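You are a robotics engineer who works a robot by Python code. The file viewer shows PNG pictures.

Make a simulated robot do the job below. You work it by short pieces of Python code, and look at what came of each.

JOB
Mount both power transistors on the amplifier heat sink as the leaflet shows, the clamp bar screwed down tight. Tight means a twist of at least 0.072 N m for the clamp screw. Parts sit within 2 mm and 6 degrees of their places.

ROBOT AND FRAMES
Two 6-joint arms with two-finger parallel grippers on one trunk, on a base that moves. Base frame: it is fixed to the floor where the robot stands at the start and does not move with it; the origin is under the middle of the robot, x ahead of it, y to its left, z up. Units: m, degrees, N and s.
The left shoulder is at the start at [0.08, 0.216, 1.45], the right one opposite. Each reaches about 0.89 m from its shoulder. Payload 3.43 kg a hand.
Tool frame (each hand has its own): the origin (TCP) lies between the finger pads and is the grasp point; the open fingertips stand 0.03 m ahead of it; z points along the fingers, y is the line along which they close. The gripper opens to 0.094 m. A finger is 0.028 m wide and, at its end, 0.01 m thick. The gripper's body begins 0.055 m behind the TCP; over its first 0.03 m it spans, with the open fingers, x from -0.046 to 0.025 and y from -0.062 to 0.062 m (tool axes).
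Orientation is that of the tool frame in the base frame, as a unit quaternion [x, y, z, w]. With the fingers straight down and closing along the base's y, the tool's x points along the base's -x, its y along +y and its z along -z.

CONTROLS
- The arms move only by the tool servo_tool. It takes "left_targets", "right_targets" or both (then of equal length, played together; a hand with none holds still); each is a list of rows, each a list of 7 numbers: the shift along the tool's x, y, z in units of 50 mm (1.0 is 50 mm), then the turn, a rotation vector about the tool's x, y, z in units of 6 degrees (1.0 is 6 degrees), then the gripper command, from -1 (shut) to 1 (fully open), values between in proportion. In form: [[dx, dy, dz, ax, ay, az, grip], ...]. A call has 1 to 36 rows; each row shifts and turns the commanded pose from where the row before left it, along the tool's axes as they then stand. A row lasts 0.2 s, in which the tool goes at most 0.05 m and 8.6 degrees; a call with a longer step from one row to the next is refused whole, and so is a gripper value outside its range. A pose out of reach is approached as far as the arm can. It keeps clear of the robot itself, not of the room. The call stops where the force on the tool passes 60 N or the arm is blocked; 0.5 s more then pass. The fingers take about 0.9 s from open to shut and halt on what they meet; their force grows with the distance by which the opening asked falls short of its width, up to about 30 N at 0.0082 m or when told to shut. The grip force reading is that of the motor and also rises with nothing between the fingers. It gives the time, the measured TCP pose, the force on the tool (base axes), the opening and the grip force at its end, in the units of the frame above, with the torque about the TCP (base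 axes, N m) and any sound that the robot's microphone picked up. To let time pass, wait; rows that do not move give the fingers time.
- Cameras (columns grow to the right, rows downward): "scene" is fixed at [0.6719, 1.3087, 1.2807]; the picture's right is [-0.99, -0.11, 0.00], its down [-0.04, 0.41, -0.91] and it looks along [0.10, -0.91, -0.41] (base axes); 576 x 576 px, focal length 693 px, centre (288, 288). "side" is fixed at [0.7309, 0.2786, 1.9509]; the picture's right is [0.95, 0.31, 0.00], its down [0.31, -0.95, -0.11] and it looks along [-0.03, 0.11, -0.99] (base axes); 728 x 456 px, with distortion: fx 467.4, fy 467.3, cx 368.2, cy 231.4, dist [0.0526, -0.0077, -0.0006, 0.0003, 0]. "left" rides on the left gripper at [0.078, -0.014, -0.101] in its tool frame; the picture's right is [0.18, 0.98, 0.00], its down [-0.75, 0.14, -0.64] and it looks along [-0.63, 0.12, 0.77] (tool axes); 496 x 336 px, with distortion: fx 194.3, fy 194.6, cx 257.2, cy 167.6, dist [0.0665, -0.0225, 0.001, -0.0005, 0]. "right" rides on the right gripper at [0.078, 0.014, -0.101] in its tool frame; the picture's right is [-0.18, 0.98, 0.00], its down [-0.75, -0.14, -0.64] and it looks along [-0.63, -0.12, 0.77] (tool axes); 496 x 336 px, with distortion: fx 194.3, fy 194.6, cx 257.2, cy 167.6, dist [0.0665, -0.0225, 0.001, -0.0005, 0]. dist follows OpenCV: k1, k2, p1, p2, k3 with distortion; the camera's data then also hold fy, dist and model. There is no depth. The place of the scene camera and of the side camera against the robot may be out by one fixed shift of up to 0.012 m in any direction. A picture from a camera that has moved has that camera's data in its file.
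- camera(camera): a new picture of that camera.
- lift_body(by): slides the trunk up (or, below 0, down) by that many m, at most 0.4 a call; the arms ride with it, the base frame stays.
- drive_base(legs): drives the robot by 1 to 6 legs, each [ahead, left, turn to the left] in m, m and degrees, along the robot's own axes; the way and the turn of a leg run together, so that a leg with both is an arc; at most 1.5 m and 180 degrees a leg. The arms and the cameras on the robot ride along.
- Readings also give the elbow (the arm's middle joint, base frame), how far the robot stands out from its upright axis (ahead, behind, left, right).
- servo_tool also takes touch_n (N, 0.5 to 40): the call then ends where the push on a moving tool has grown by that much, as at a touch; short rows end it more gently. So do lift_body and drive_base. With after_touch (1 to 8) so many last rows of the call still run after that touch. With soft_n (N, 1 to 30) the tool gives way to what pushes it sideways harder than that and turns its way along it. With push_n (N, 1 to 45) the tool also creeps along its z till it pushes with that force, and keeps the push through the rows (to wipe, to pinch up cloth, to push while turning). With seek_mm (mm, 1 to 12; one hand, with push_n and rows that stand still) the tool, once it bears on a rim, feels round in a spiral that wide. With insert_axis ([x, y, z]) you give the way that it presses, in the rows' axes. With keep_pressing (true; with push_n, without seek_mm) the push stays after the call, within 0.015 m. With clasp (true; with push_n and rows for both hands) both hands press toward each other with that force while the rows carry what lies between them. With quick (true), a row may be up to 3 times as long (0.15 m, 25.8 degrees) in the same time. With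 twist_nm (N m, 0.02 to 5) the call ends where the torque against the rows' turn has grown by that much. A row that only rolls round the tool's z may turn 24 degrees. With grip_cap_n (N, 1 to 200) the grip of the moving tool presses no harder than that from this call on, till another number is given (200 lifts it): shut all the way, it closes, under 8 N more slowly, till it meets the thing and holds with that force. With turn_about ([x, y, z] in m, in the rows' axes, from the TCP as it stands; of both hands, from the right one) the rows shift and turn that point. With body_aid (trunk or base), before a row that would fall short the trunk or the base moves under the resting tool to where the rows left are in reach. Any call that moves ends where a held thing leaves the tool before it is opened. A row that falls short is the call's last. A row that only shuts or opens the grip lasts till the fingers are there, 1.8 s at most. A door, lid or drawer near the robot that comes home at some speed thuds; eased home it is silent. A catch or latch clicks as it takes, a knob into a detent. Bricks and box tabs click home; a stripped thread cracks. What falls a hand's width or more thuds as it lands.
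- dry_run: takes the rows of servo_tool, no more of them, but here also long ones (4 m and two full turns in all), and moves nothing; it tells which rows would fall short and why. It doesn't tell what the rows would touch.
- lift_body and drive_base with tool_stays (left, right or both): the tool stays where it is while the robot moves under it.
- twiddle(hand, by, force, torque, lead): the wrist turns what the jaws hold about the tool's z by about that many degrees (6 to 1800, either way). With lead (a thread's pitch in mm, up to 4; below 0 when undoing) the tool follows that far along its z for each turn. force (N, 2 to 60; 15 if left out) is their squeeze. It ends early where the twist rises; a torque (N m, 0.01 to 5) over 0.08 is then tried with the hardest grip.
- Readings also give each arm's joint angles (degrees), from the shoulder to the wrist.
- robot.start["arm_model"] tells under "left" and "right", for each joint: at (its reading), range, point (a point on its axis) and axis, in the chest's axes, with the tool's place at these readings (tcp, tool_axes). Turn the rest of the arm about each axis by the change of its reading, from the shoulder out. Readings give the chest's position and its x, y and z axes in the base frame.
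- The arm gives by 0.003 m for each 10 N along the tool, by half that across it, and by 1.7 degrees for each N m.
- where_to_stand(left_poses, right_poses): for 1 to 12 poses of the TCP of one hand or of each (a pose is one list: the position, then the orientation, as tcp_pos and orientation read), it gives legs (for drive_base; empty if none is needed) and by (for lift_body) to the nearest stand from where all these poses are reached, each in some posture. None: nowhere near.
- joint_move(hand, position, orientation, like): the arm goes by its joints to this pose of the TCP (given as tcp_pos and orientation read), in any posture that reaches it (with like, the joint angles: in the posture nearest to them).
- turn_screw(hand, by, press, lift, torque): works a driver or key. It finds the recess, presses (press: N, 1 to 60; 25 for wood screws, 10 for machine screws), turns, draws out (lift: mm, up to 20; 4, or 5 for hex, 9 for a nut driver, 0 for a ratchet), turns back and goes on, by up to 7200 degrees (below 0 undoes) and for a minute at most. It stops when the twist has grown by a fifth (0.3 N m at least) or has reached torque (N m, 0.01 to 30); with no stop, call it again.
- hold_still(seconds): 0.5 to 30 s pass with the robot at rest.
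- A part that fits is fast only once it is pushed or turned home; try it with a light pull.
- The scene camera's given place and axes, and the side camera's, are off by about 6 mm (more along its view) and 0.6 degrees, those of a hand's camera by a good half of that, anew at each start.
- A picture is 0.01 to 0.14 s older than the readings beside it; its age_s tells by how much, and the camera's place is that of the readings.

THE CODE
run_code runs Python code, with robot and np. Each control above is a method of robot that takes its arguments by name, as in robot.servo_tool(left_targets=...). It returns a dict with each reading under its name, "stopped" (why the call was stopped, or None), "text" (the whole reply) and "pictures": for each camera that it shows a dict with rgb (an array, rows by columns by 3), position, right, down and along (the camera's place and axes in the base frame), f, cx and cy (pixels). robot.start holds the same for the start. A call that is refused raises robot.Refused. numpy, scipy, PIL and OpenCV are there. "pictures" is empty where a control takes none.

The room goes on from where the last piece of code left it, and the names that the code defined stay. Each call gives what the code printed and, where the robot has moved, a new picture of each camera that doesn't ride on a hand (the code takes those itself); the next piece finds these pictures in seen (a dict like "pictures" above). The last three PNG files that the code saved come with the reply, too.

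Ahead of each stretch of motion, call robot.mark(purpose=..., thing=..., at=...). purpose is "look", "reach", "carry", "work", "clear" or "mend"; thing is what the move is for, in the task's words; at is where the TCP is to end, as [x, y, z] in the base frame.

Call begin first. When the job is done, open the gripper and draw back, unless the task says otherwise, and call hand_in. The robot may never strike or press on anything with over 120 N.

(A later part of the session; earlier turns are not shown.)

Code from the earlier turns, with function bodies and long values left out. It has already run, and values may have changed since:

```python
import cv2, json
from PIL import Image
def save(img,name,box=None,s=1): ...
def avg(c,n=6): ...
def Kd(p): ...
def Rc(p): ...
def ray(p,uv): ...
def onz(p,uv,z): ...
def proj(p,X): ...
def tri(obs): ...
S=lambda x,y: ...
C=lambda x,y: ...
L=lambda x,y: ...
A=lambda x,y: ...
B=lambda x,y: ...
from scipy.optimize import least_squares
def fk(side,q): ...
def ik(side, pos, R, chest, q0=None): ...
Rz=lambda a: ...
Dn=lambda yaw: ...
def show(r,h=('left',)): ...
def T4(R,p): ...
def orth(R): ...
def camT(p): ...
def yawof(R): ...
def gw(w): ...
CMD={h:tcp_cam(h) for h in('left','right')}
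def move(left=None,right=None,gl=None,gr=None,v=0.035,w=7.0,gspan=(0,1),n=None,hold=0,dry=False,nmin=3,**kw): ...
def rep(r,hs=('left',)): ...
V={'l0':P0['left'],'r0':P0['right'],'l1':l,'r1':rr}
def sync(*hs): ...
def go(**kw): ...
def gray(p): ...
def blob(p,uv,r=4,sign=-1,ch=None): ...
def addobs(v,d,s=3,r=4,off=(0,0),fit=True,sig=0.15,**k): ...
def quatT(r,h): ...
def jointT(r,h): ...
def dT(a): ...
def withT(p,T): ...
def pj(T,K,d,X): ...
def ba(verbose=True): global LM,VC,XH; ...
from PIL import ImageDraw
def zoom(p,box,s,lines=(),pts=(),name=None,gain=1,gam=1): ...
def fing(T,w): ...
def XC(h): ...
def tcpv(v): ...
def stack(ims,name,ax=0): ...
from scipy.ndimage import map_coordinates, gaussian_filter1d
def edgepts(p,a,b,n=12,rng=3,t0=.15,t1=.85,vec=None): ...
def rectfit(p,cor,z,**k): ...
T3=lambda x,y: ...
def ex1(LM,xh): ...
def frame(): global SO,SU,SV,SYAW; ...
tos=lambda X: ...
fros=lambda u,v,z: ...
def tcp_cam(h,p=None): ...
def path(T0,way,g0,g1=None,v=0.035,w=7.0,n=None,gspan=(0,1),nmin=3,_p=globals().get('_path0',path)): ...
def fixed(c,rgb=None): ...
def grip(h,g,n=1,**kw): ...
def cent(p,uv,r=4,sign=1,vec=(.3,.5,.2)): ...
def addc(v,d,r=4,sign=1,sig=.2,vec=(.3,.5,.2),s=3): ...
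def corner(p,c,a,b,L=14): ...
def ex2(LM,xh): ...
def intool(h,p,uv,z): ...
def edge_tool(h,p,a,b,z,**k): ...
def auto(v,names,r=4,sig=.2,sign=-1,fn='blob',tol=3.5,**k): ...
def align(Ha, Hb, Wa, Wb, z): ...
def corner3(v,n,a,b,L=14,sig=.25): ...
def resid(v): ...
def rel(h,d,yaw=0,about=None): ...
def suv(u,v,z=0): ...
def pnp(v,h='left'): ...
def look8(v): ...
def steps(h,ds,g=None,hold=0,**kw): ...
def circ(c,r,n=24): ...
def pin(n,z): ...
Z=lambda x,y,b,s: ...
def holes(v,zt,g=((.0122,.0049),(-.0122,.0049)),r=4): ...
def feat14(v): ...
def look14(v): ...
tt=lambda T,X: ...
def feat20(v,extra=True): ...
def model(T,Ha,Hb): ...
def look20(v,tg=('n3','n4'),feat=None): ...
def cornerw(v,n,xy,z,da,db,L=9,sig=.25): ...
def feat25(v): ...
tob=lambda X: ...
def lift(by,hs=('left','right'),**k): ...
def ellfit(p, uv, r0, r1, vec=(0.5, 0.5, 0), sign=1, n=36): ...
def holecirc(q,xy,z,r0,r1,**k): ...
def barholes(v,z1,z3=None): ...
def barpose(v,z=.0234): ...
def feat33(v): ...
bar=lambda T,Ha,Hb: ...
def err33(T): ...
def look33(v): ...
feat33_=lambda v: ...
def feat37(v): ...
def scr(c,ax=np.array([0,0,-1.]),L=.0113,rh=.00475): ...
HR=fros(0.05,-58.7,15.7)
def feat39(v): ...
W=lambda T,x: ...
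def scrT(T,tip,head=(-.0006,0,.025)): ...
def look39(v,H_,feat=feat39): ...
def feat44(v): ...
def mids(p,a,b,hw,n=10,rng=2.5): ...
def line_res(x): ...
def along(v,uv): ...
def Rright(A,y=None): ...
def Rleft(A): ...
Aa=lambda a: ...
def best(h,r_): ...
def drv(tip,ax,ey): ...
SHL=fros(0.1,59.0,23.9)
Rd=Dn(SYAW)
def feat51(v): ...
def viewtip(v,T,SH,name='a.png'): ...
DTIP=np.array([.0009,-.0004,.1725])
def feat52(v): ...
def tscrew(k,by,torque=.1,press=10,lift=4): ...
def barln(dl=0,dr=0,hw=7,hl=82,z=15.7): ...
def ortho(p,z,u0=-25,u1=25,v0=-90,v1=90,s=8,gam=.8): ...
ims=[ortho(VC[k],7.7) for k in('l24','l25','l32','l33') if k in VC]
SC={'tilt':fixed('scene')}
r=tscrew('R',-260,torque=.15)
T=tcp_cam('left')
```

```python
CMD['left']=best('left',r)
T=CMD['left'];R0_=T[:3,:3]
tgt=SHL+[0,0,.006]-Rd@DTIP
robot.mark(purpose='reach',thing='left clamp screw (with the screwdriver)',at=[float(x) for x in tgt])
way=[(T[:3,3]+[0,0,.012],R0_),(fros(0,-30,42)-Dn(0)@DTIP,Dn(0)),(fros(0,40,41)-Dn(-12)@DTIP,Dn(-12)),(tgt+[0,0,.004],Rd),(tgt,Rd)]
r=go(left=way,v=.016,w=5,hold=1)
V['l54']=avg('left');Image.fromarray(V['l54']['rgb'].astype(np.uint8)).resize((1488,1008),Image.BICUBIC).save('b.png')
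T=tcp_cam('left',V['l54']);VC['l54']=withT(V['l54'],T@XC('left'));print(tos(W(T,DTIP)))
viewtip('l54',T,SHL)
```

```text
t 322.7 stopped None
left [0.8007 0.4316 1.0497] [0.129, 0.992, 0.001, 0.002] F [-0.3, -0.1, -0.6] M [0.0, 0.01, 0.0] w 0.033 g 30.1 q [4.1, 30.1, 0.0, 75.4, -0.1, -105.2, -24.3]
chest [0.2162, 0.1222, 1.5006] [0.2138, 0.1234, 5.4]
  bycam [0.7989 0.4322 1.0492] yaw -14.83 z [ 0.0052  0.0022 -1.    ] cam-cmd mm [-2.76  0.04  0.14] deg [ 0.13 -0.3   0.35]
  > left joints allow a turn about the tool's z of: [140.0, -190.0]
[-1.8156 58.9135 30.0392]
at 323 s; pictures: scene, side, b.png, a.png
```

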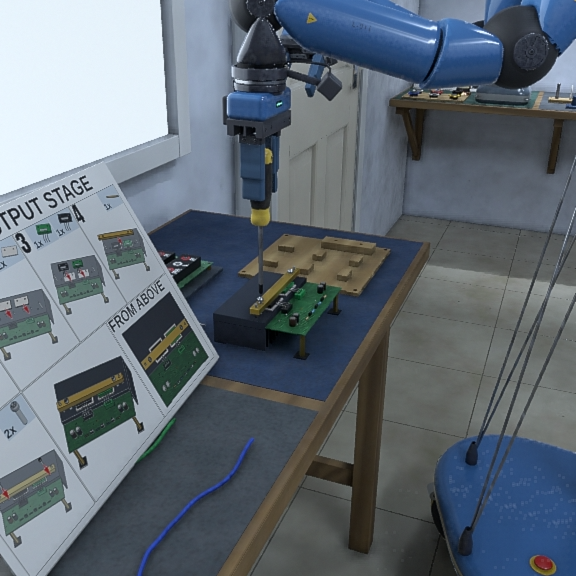

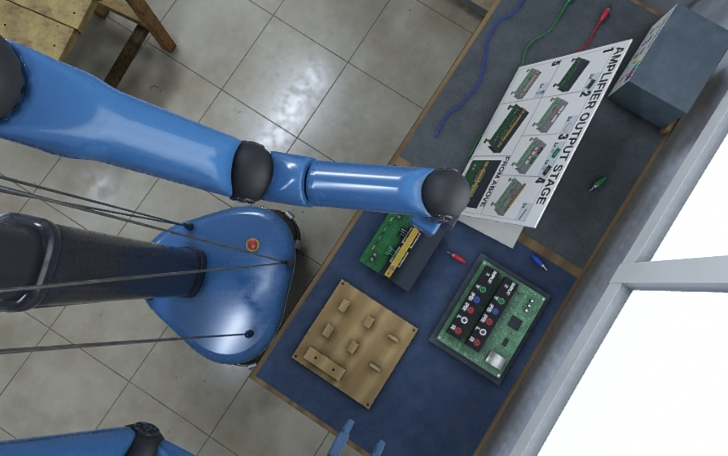

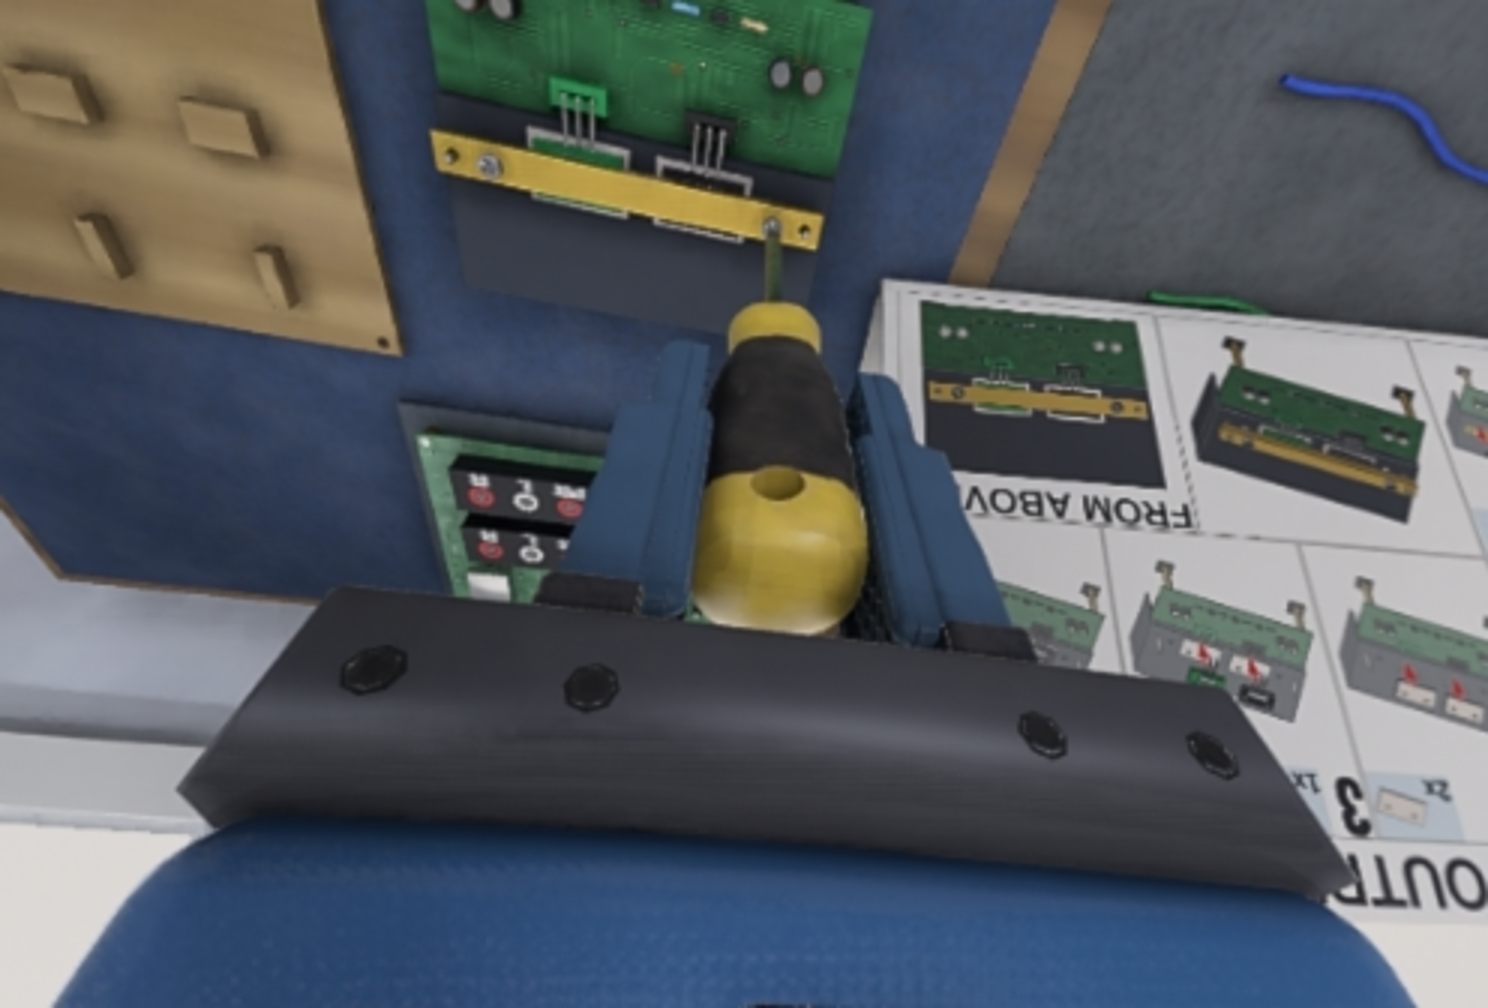

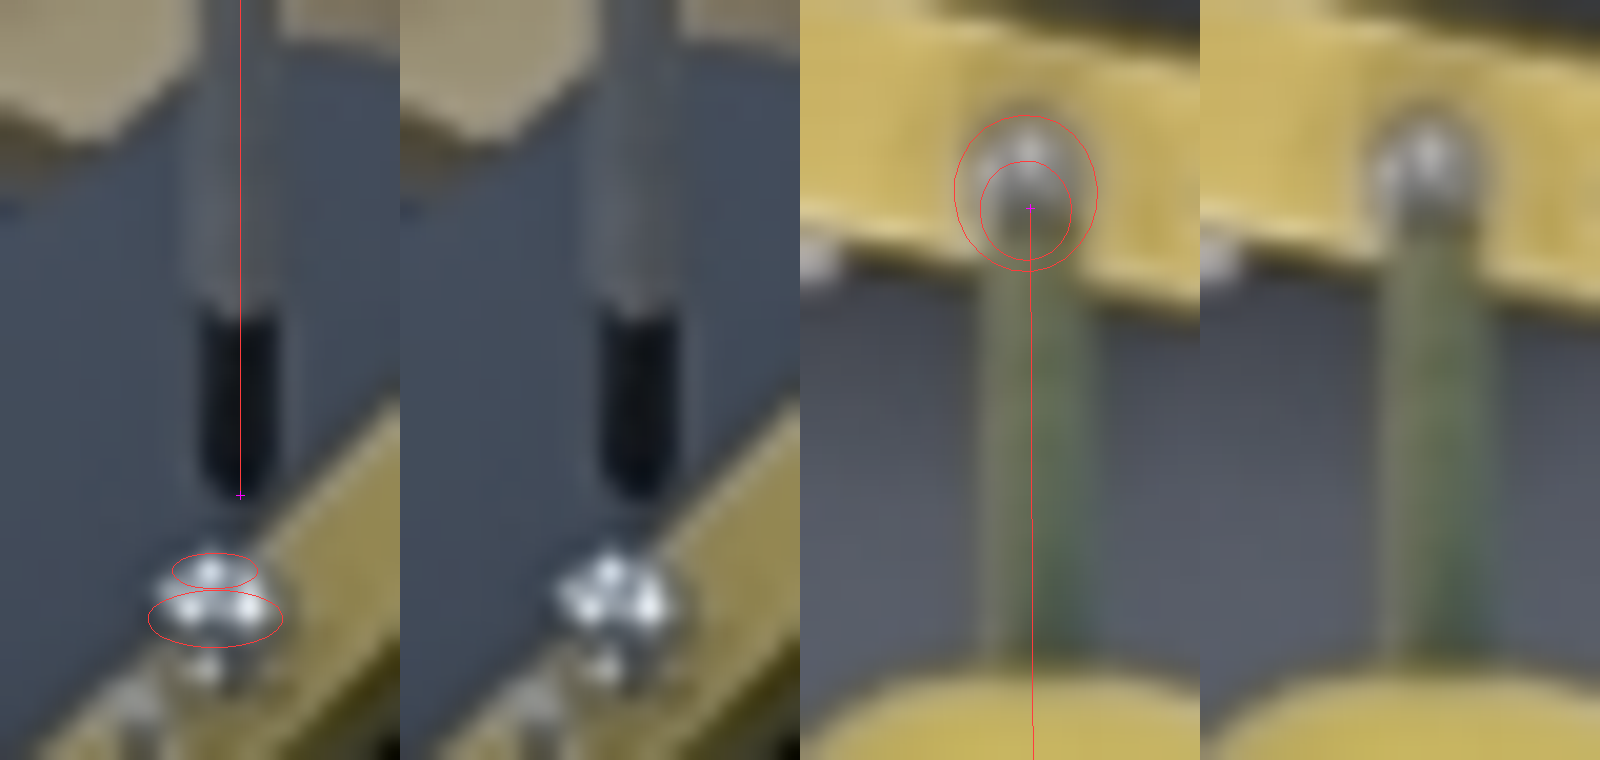

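```python
r=steps('left',[SU*.0017+np.array([0,0,-.0015])],hold=1)
V['l55']=avg('left');T=tcp_cam('left',V['l55']);VC['l55']=withT(V['l55'],T@XC('left'));print(tos(W(T,DTIP)))
viewtip('l55',T,SHL)
```

```text
t 323.2 stopped None
left [0.8017 0.4308 1.0469] [0.129, 0.992, 0.001, 0.001] F [0.3, -0.2, -1.3] M [0.02, 0.01, 0.02] w 0.033 g 30.1 q [4.0, 30.3, 0.0, 74.7, -0.1, -104.8, -24.2]
chest [0.2163, 0.1221, 1.5006] [0.2138, 0.1235, 5.4]
  bycam [0.8004 0.4317 1.0476] yaw -14.92 z [ 0.0029  0.0034 -1.    ] cam-cmd mm [-2.94 -0.02  0.06] deg [ 0.19 -0.17  0.27]
  > left joints allow a turn about the tool's z of: [140.0, -190.0]
[-0.6936 58.9047 28.4566]
at 323 s; pictures: scene, side, a.png
```

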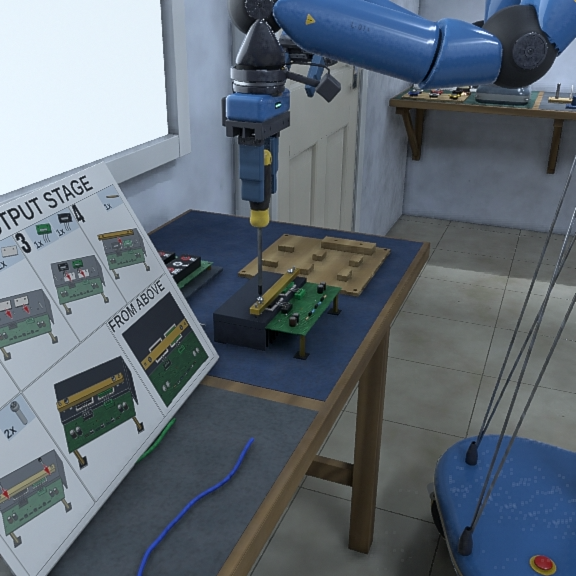

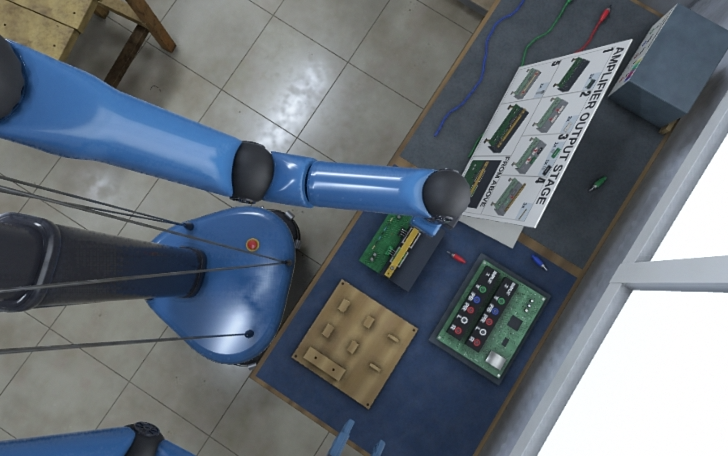

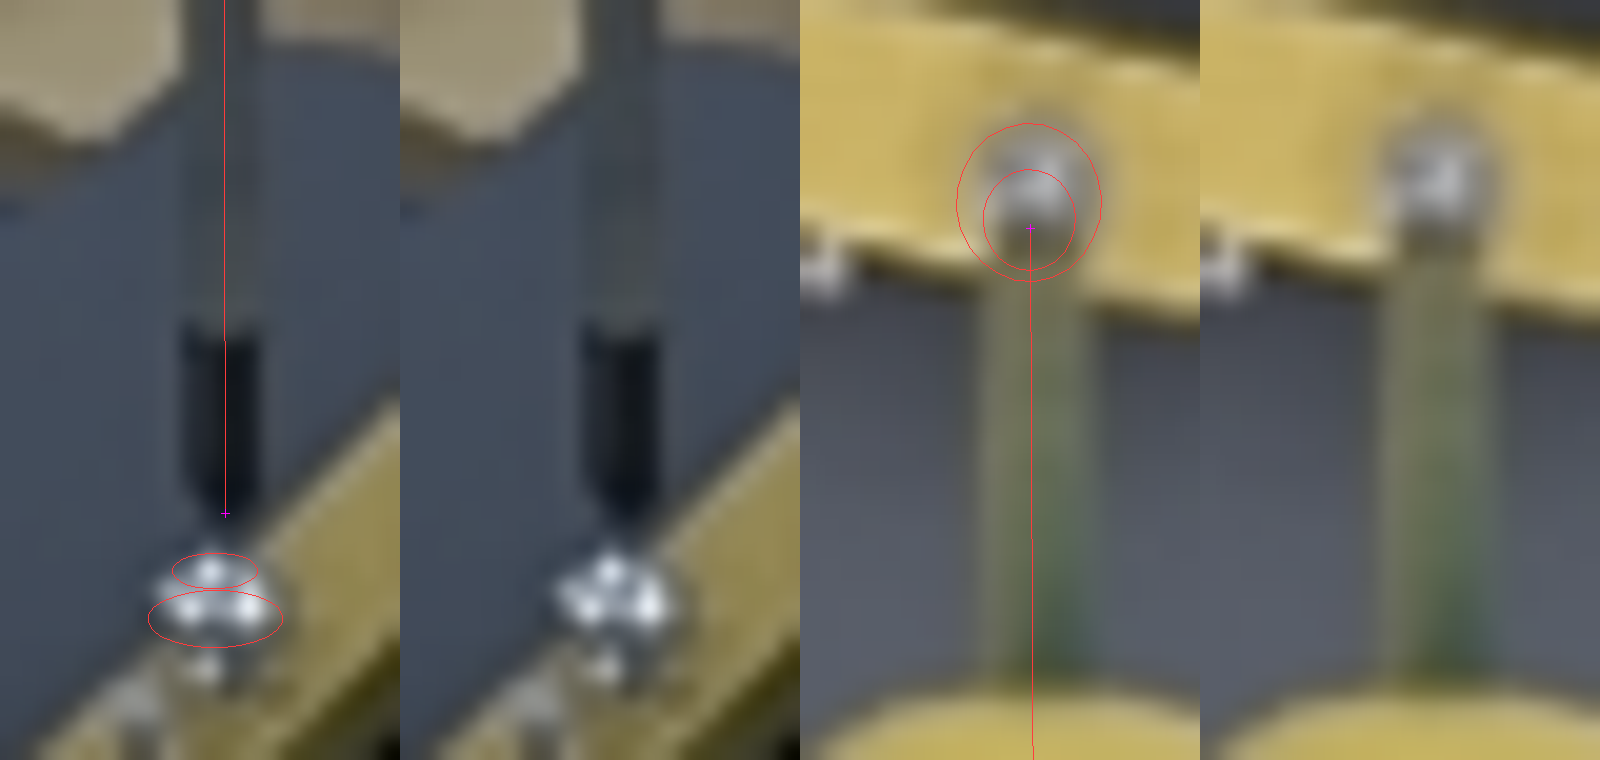

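```python
SC['lev']=fixed('scene')
robot.mark(purpose='work',thing='left clamp screw',at=[0.8015,0.431,1.038])
r=tscrew('L',1400,torque=.1)
SC['l1']=fixed('scene')
stack([zoom(SC['lev'],(240,255,310,325),12,barln(),gam=.8),zoom(SC['l1'],(240,255,310,325),12,barln(),gam=.8)],'a.png',1)
```

```text
dt 62.60000000000002 total {'R': 1535.0, 'L': 708.0}
t 382.5 stopped None
left [0.8007 0.4322 1.0425] [0.825, 0.565, -0.003, 0.001] F [-0.2, 0.2, -1.2] M [0.02, 0.02, 0.01] w 0.0329 g 29.8 q [4.3, 30.3, 0.0, 74.0, 0.2, -104.6, -120.8]
chest [0.2168, 0.1222, 1.5006] [0.2138, 0.1235, 5.4]
  bycam [0.7995 0.4321 1.0445] yaw -111.19 z [-0.0053 -0.0062 -1.    ] cam-cmd mm [-3.88  0.36 -3.09] deg [ -0.52  -0.07 -96.01]
  > turned: 708.0
at 383 s; pictures: scene, side, a.png
```

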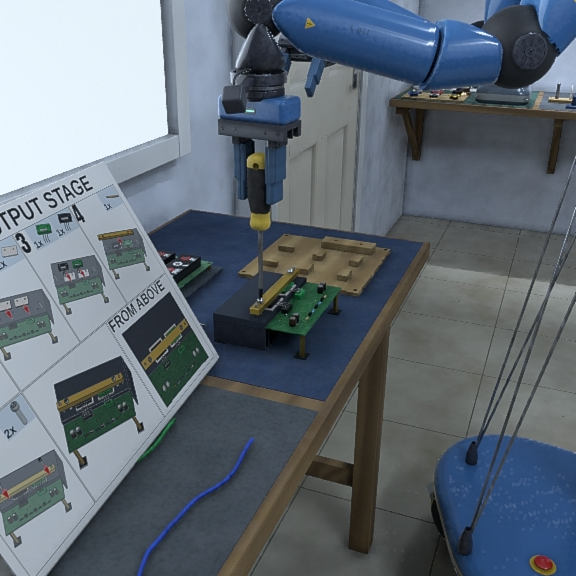

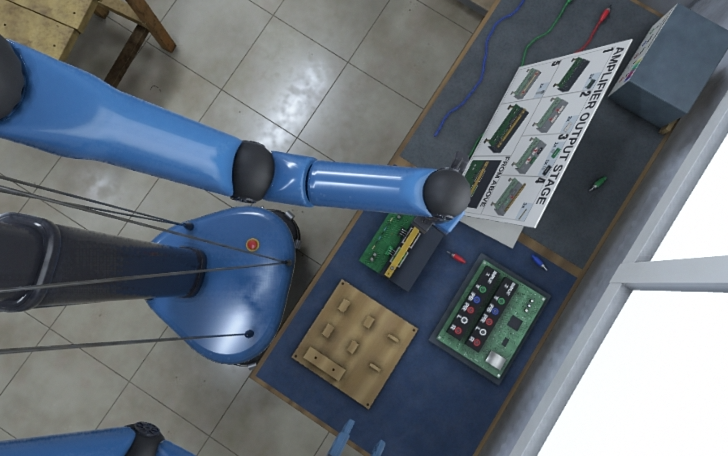

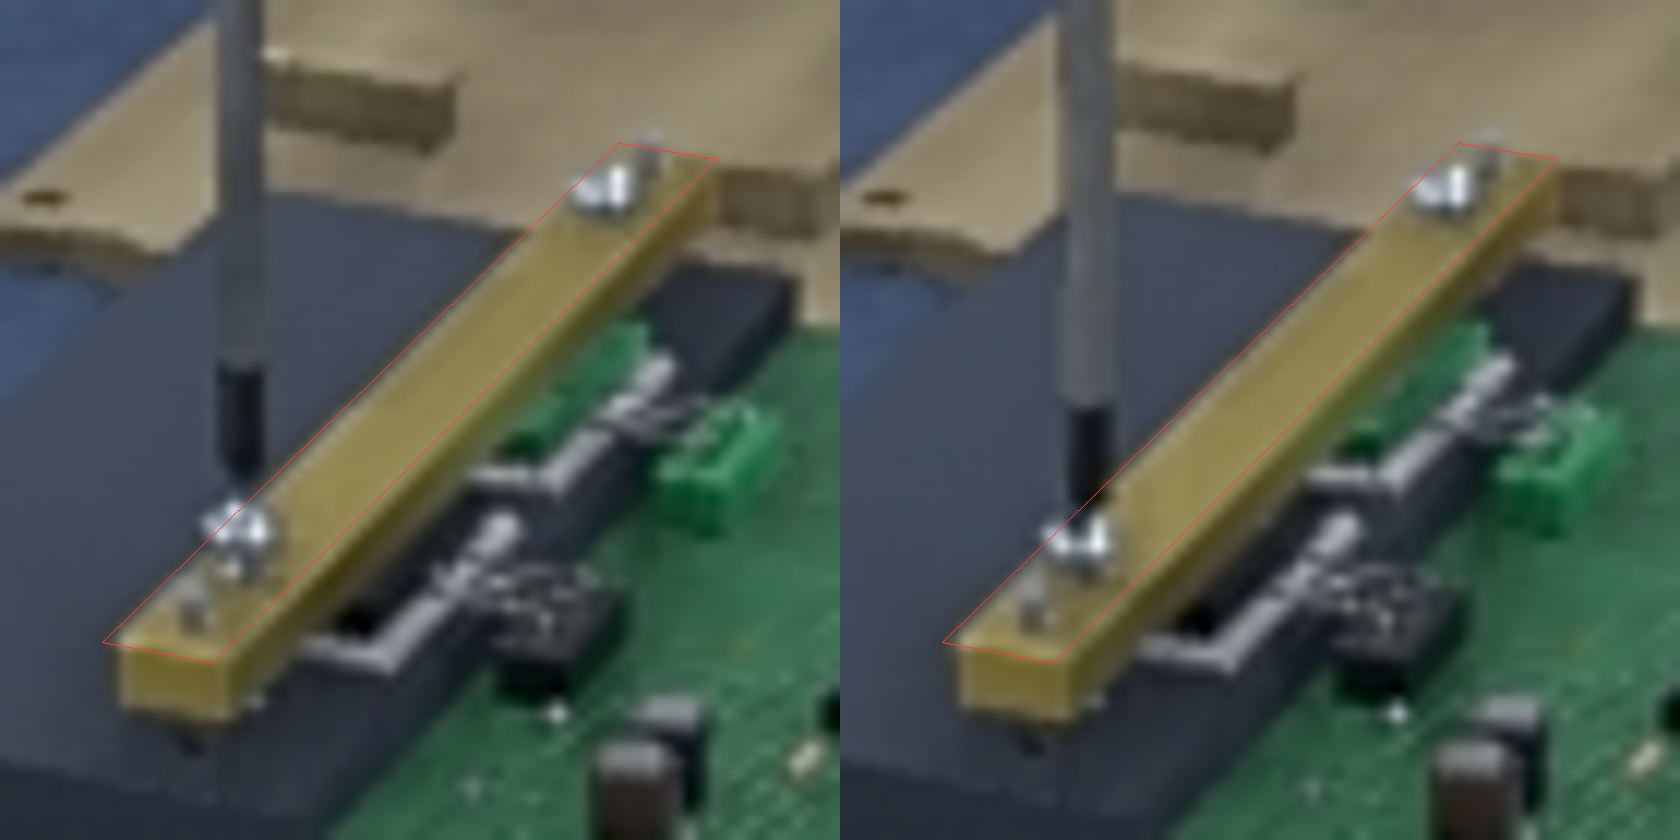

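```python
r=tscrew('L',1200,torque=.1)
SC['l2']=fixed('scene')
stack([zoom(SC['l1'],(240,255,310,325),12,barln(),gam=.8),zoom(SC['l2'],(240,255,310,325),12,barln(),gam=.8)],'a.png',1)
```

```text
dt 48.10000000000002 total {'R': 1535.0, 'L': 1620.0}
t 430.6 stopped None
left [0.7995 0.4314 1.0422] [0.718, 0.696, -0.002, 0.001] F [-0.8, -0.1, -0.9] M [0.01, -0.01, 0.02] w 0.0329 g 30.0 q [4.2, 30.0, 0.0, 74.2, 0.2, -104.2, -101.1]
chest [0.2167, 0.1224, 1.5006] [0.2138, 0.1235, 5.4]
  bycam [0.7983 0.4314 1.0419] yaw -91.77 z [-0.0014 -0.0025 -1.    ] cam-cmd mm [-5.09 -0.28 -5.67] deg [ -0.17  -0.03 -76.59]
  > turned: 912.0
at 431 s; pictures: scene, side, a.png
```

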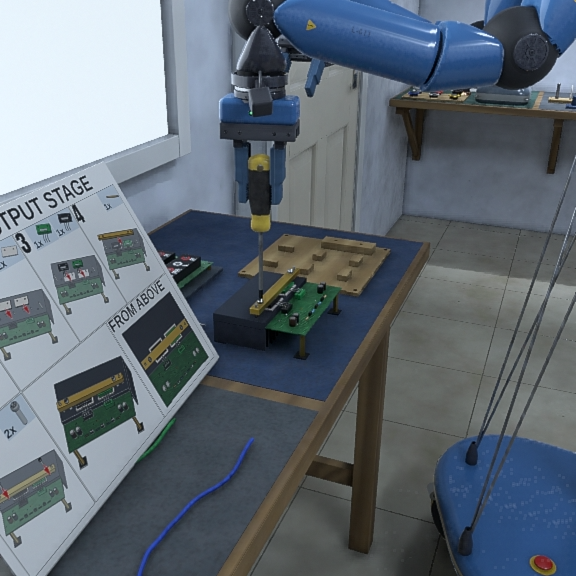

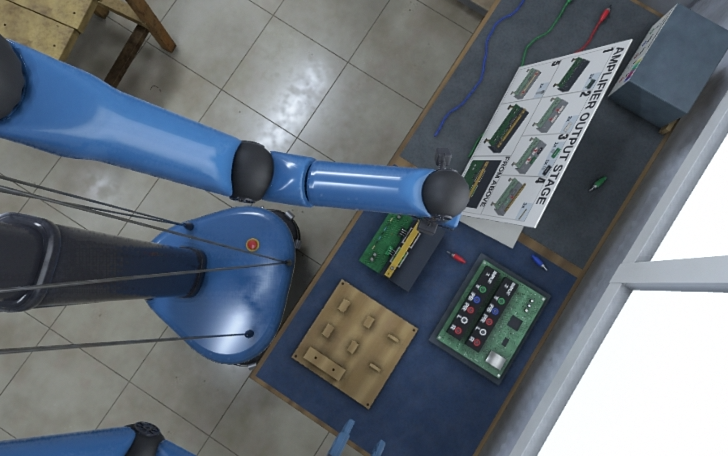

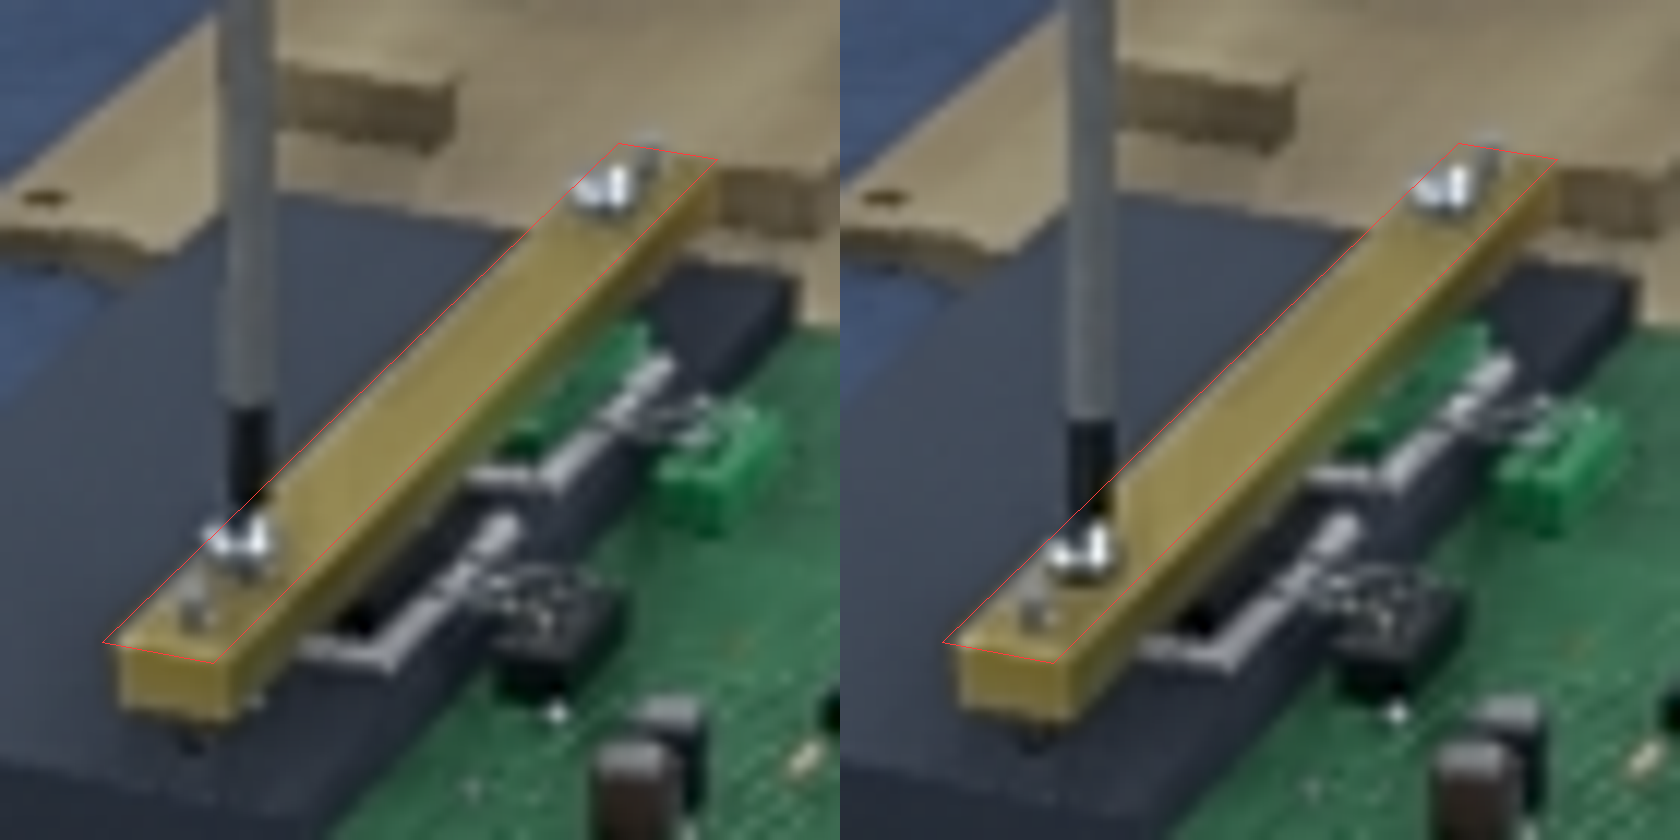

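```python
r=tscrew('L',720,torque=.1)
SC['l3']=fixed('scene')
stack([zoom(SC['l2'],(240,255,310,325),12,barln(),gam=.8),zoom(SC['l3'],(240,255,310,325),12,barln(),gam=.8)],'a.png',1)
```

```text
dt 21.299999999999955 total {'R': 1535.0, 'L': 1958.0}
t 451.9 stopped the twist has grown
left [0.8012 0.4318 1.0364] [0.557, 0.83, -0.005, 0.002] F [-1.1, -0.4, 1.0] M [-0.1, 0.19, 0.01] w 0.0329 g 30.2 q [4.4, 30.3, 0.0, 72.8, 0.6, -103.2, -77.4]
chest [0.2166, 0.1221, 1.5005] [0.2139, 0.1235, 5.4]
  bycam [0.8005 0.4326 1.035 ] yaw -67.77 z [-0.0018 -0.0099 -0.9999] cam-cmd mm [ -2.9    0.93 -12.57] deg [ -0.58  -0.16 -52.59]
  > turned: 338.0
  > stopped: the twist has grown
at 452 s; pictures: scene, side, a.png
```

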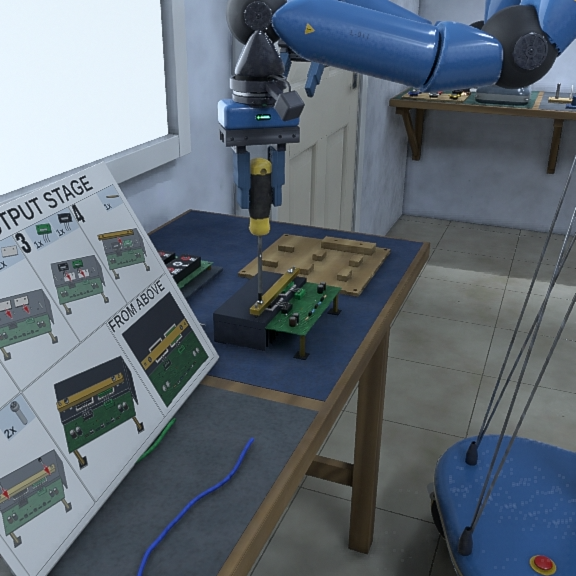

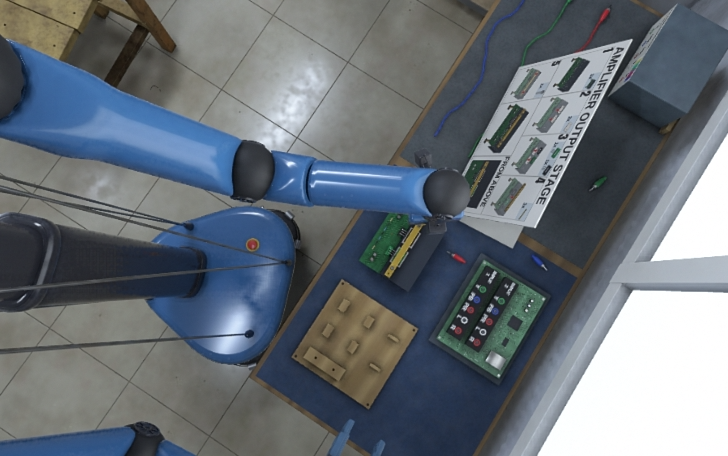

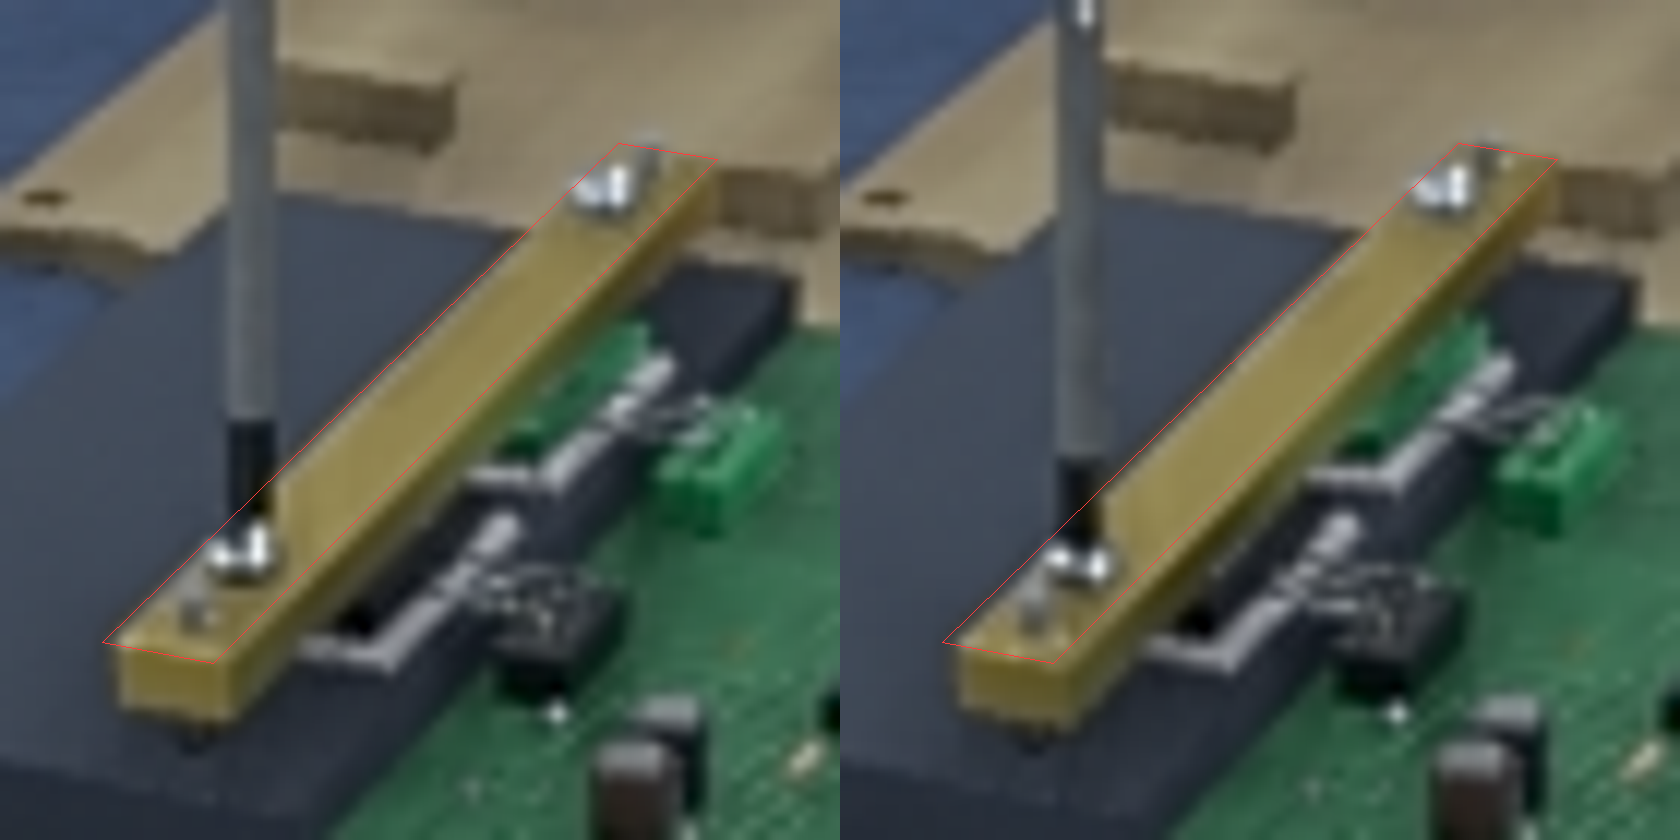

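```python
print(r['text'][-400:]); print({k:v for k,v in r.items() if k not in('text','pictures') and not k.startswith(('left','right'))})
def yel(p):
    a=np.asarray(p['rgb'],float);return (a[...,0]+a[...,1])/2-a[...,2]
def shift(pa,pb,box,f=yel):
    A=f(pa);B=f(pb);ys,xs=np.mgrid[box[1]:box[3],box[0]:box[2]].astype(float)
    a=map_coordinates(A,[ys,xs],order=3)
    g=lambda s:(map_coordinates(B,[ys+s[1],xs+s[0]],order=3)*s[2]+s[3]-a).ravel()
    return least_squares(g,[0,0,1,0]).x
for k in('tilt','b1','l1','l2','l3'):
    print(k,'left end',shift(SC['lev'],SC[k],(248,311,262,319)),'mid',shift(SC['lev'],SC[k],(268,278,282,294)),'right',shift(SC['lev'],SC[k],(286,274,297,281)))
print(proj(SC['lev'],fros(0,82,8))-proj(SC['lev'],fros(0,82,9)))
```

```text
t_joint angles: [12.6, 16.9, 0.0, 97.1, 45.4, -101.5, -67.6]
right_elbow: [0.4555, -0.1008, 1.1641]
trunk travel left (down, up): [-0.832, 0.008]
robot x, y, heading: [0.2139, 0.1235, 5.4]
stands out: [0.665, 0.403, 0.377, 0.369]
chest position: [0.2166, 0.1221, 1.5005]
chest axes: [[0.9957, 0.0931, -0.0005], [-0.0931, 0.9957, 0.0], [0.0005, 0.0001, 1.0]]
turned: 338.0
stopped: the twist has grown
{'stopped': 'the twist has grown', 'time': 451.9, 'trunk travel left (down, up)': [-0.832, 0.008], 'robot x, y, heading': [0.2139, 0.1235, 5.4], 'stands out': [0.665, 0.403, 0.377, 0.369], 'chest position': [0.2166, 0.1221, 1.5005], 'chest axes': [[0.9957, 0.0931, -0.0005], [-0.0931, 0.9957, 0.0], [0.0005, 0.0001, 1.0]], 'turned': 338.0}
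tilt left end [-0.8383 -3.0801  1.096   2.2032] mid [-3.3523  1.5509  1.0792  1.639 ] right [-1.3501  0.4299  1.0756 -1.1914]
b1 left end [-0.0036  0.0089  0.985   0.1183] mid [ 0.2203 -0.2429  1.0133 -0.245 ] right [-0.0618  0.0845  1.0275  0.2153]
l1 left end [-0.0046  0.0379  0.9941 -0.0735] mid [ 0.1528 -0.2141  0.9996  0.0336] right [-0.1677  0.0422  0.9829  0.5895]
l2 left end [ 0.0483  0.0396  0.9892 -0.1433] mid [ 0.192  -0.2593  0.9979  0.1385] right [-0.1841  0.0052  0.989   0.2489]
l3 left end [0.1331 0.4377 1.1526 1.549 ] mid [ 0.2725 -0.4352  0.9777 -0.5088] right [-0.119  -0.1549  0.9706  0.7434]
[[0.0073 0.649 ]]
at 452 s; pictures: none, as the robot has not moved
```

```python
T=best('left',r);print('tip now',tos(W(T,DTIP)))
CMD['left']=T;R0_=T[:3,:3]
SHR2=HR+[0,0,.0037]
tgt=SHR2+[0,0,.005]+SU*.0005-Rd@DTIP
robot.mark(purpose='reach',thing='right clamp screw (with the screwdriver)',at=[float(x) for x in tgt])
way=[(T[:3,3]+[0,0,.011],R0_),(fros(0,35,36)-Dn(-55)@DTIP,Dn(-55)),(fros(0,-40,35)-Dn(-22)@DTIP,Dn(-22)),(tgt+[0,0,.004],Rd),(tgt,Rd)]
r=go(left=way,v=.016,w=7,hold=1)
V['l56']=avg('left');T=tcp_cam('left',V['l56']);VC['l56']=withT(V['l56'],T@XC('left'));print(tos(W(T,DTIP)))
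viewtip('l56',T,SHR2)
```

```text
tip now [-0.5881 57.9615 16.5431]
t 454.5 stopped None
left [0.7726 0.3176 1.0427] [0.132, 0.991, 0.005, 0.002] F [-0.5, -0.1, -0.9] M [-0.01, 0.02, 0.01] w 0.0329 g 30.1 q [-8.6, 24.2, 0.0, 83.9, -0.6, -107.9, -12.2]
chest [0.2164, 0.1222, 1.5006] [0.2138, 0.1234, 5.4]
  bycam [0.7716 0.3179 1.0434] yaw -15.27 z [ 0.006   0.0078 -1.    ] cam-cmd mm [ 0.26 -0.59 -0.13] deg [ 0.45 -0.34 -0.09]
  > left joints allow a turn about the tool's z of: [160.0, -180.0]
[  1.6054 -57.6172  24.2754]
at 454 s; pictures: scene, side, a.png
```

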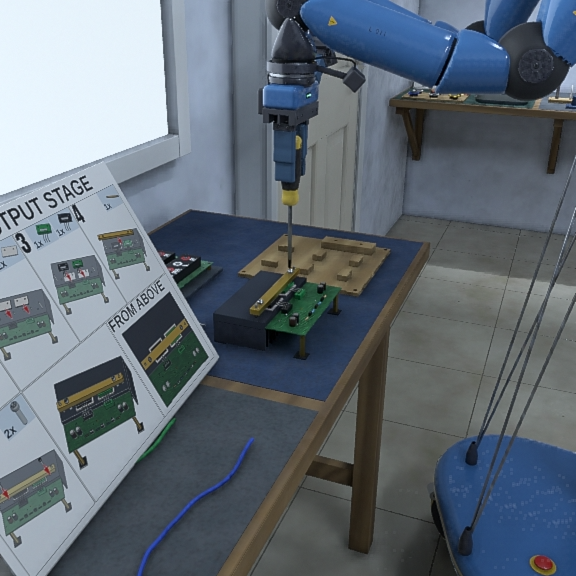

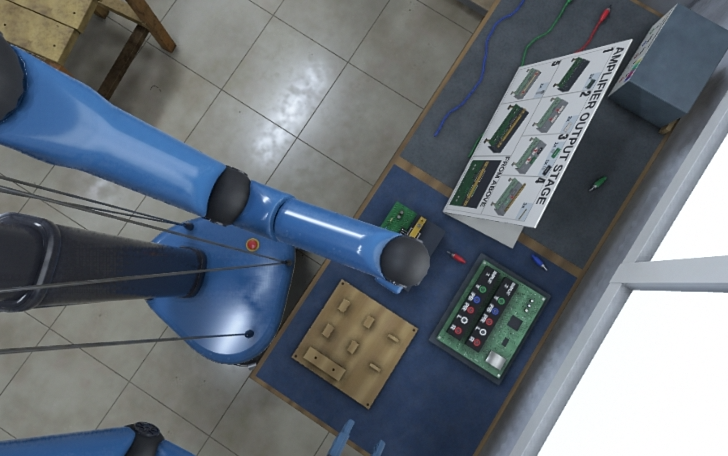

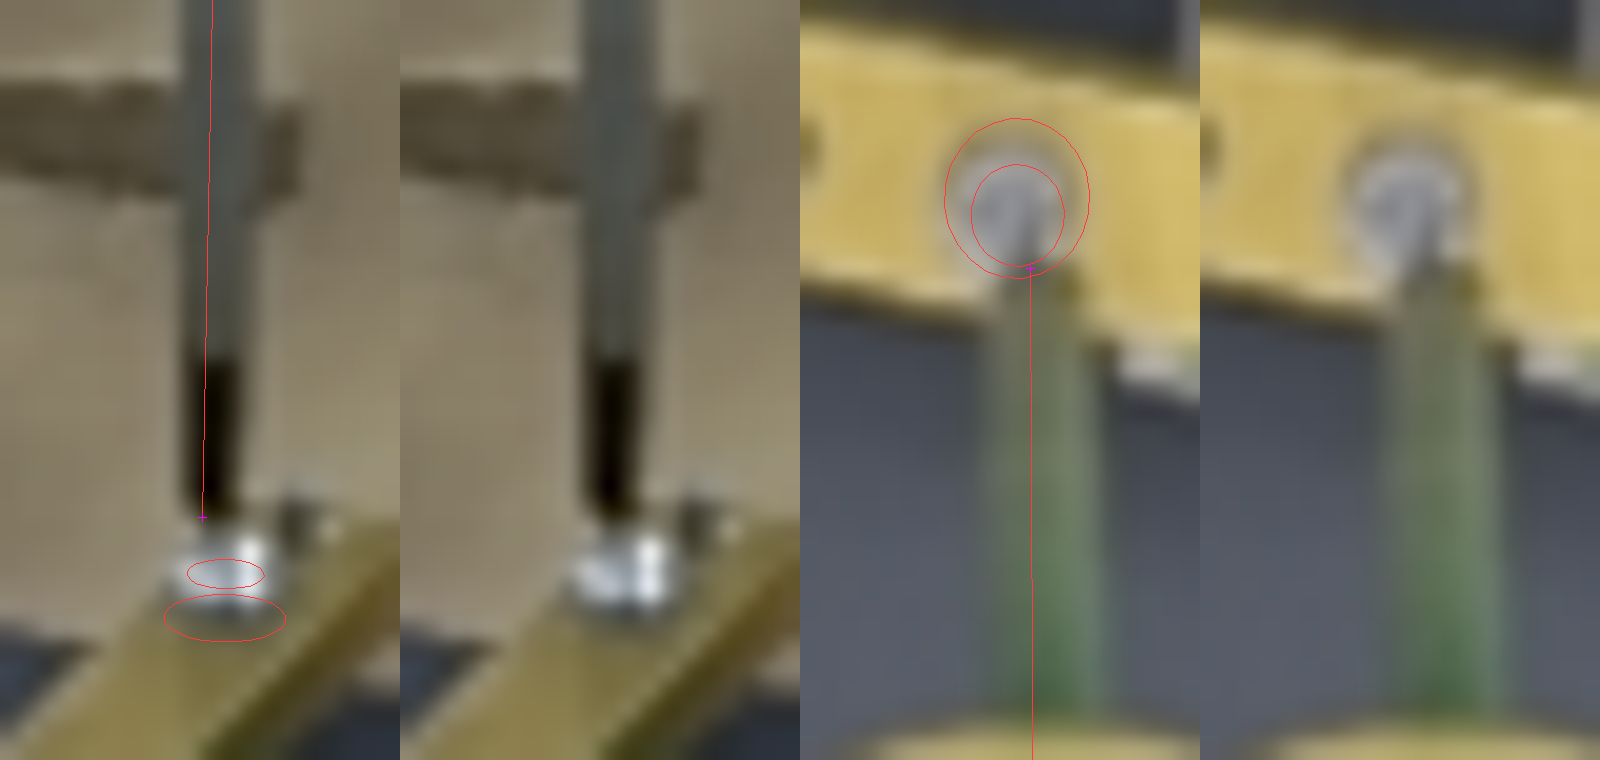

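```python
r=steps('left',[-SU*.0009-SV*.0015],hold=1)
V['l57']=avg('left');T=tcp_cam('left',V['l57']);VC['l57']=withT(V['l57'],T@XC('left'));print(tos(W(T,DTIP)))
viewtip('l57',T,SHR2)
```

```text
t 454.9 stopped None
left [0.771  0.3163 1.0434] [0.133, 0.991, 0.005, 0.003] F [0.0, 0.2, -1.0] M [-0.01, 0.0, -0.03] w 0.0329 g 29.7 q [-8.7, 23.9, 0.0, 84.2, -0.6, -107.9, -12.1]
chest [0.2163, 0.1219, 1.5006] [0.2138, 0.1235, 5.4]
  bycam [0.7705 0.317  1.0426] yaw -15.30 z [ 0.0058  0.008  -1.    ] cam-cmd mm [ 0.4  -0.21 -0.95] deg [ 0.46 -0.33 -0.12]
  > left joints allow a turn about the tool's z of: [160.0, -180.0]
[  0.6898 -58.711   23.4553]
at 455 s; pictures: scene, side, a.png
```

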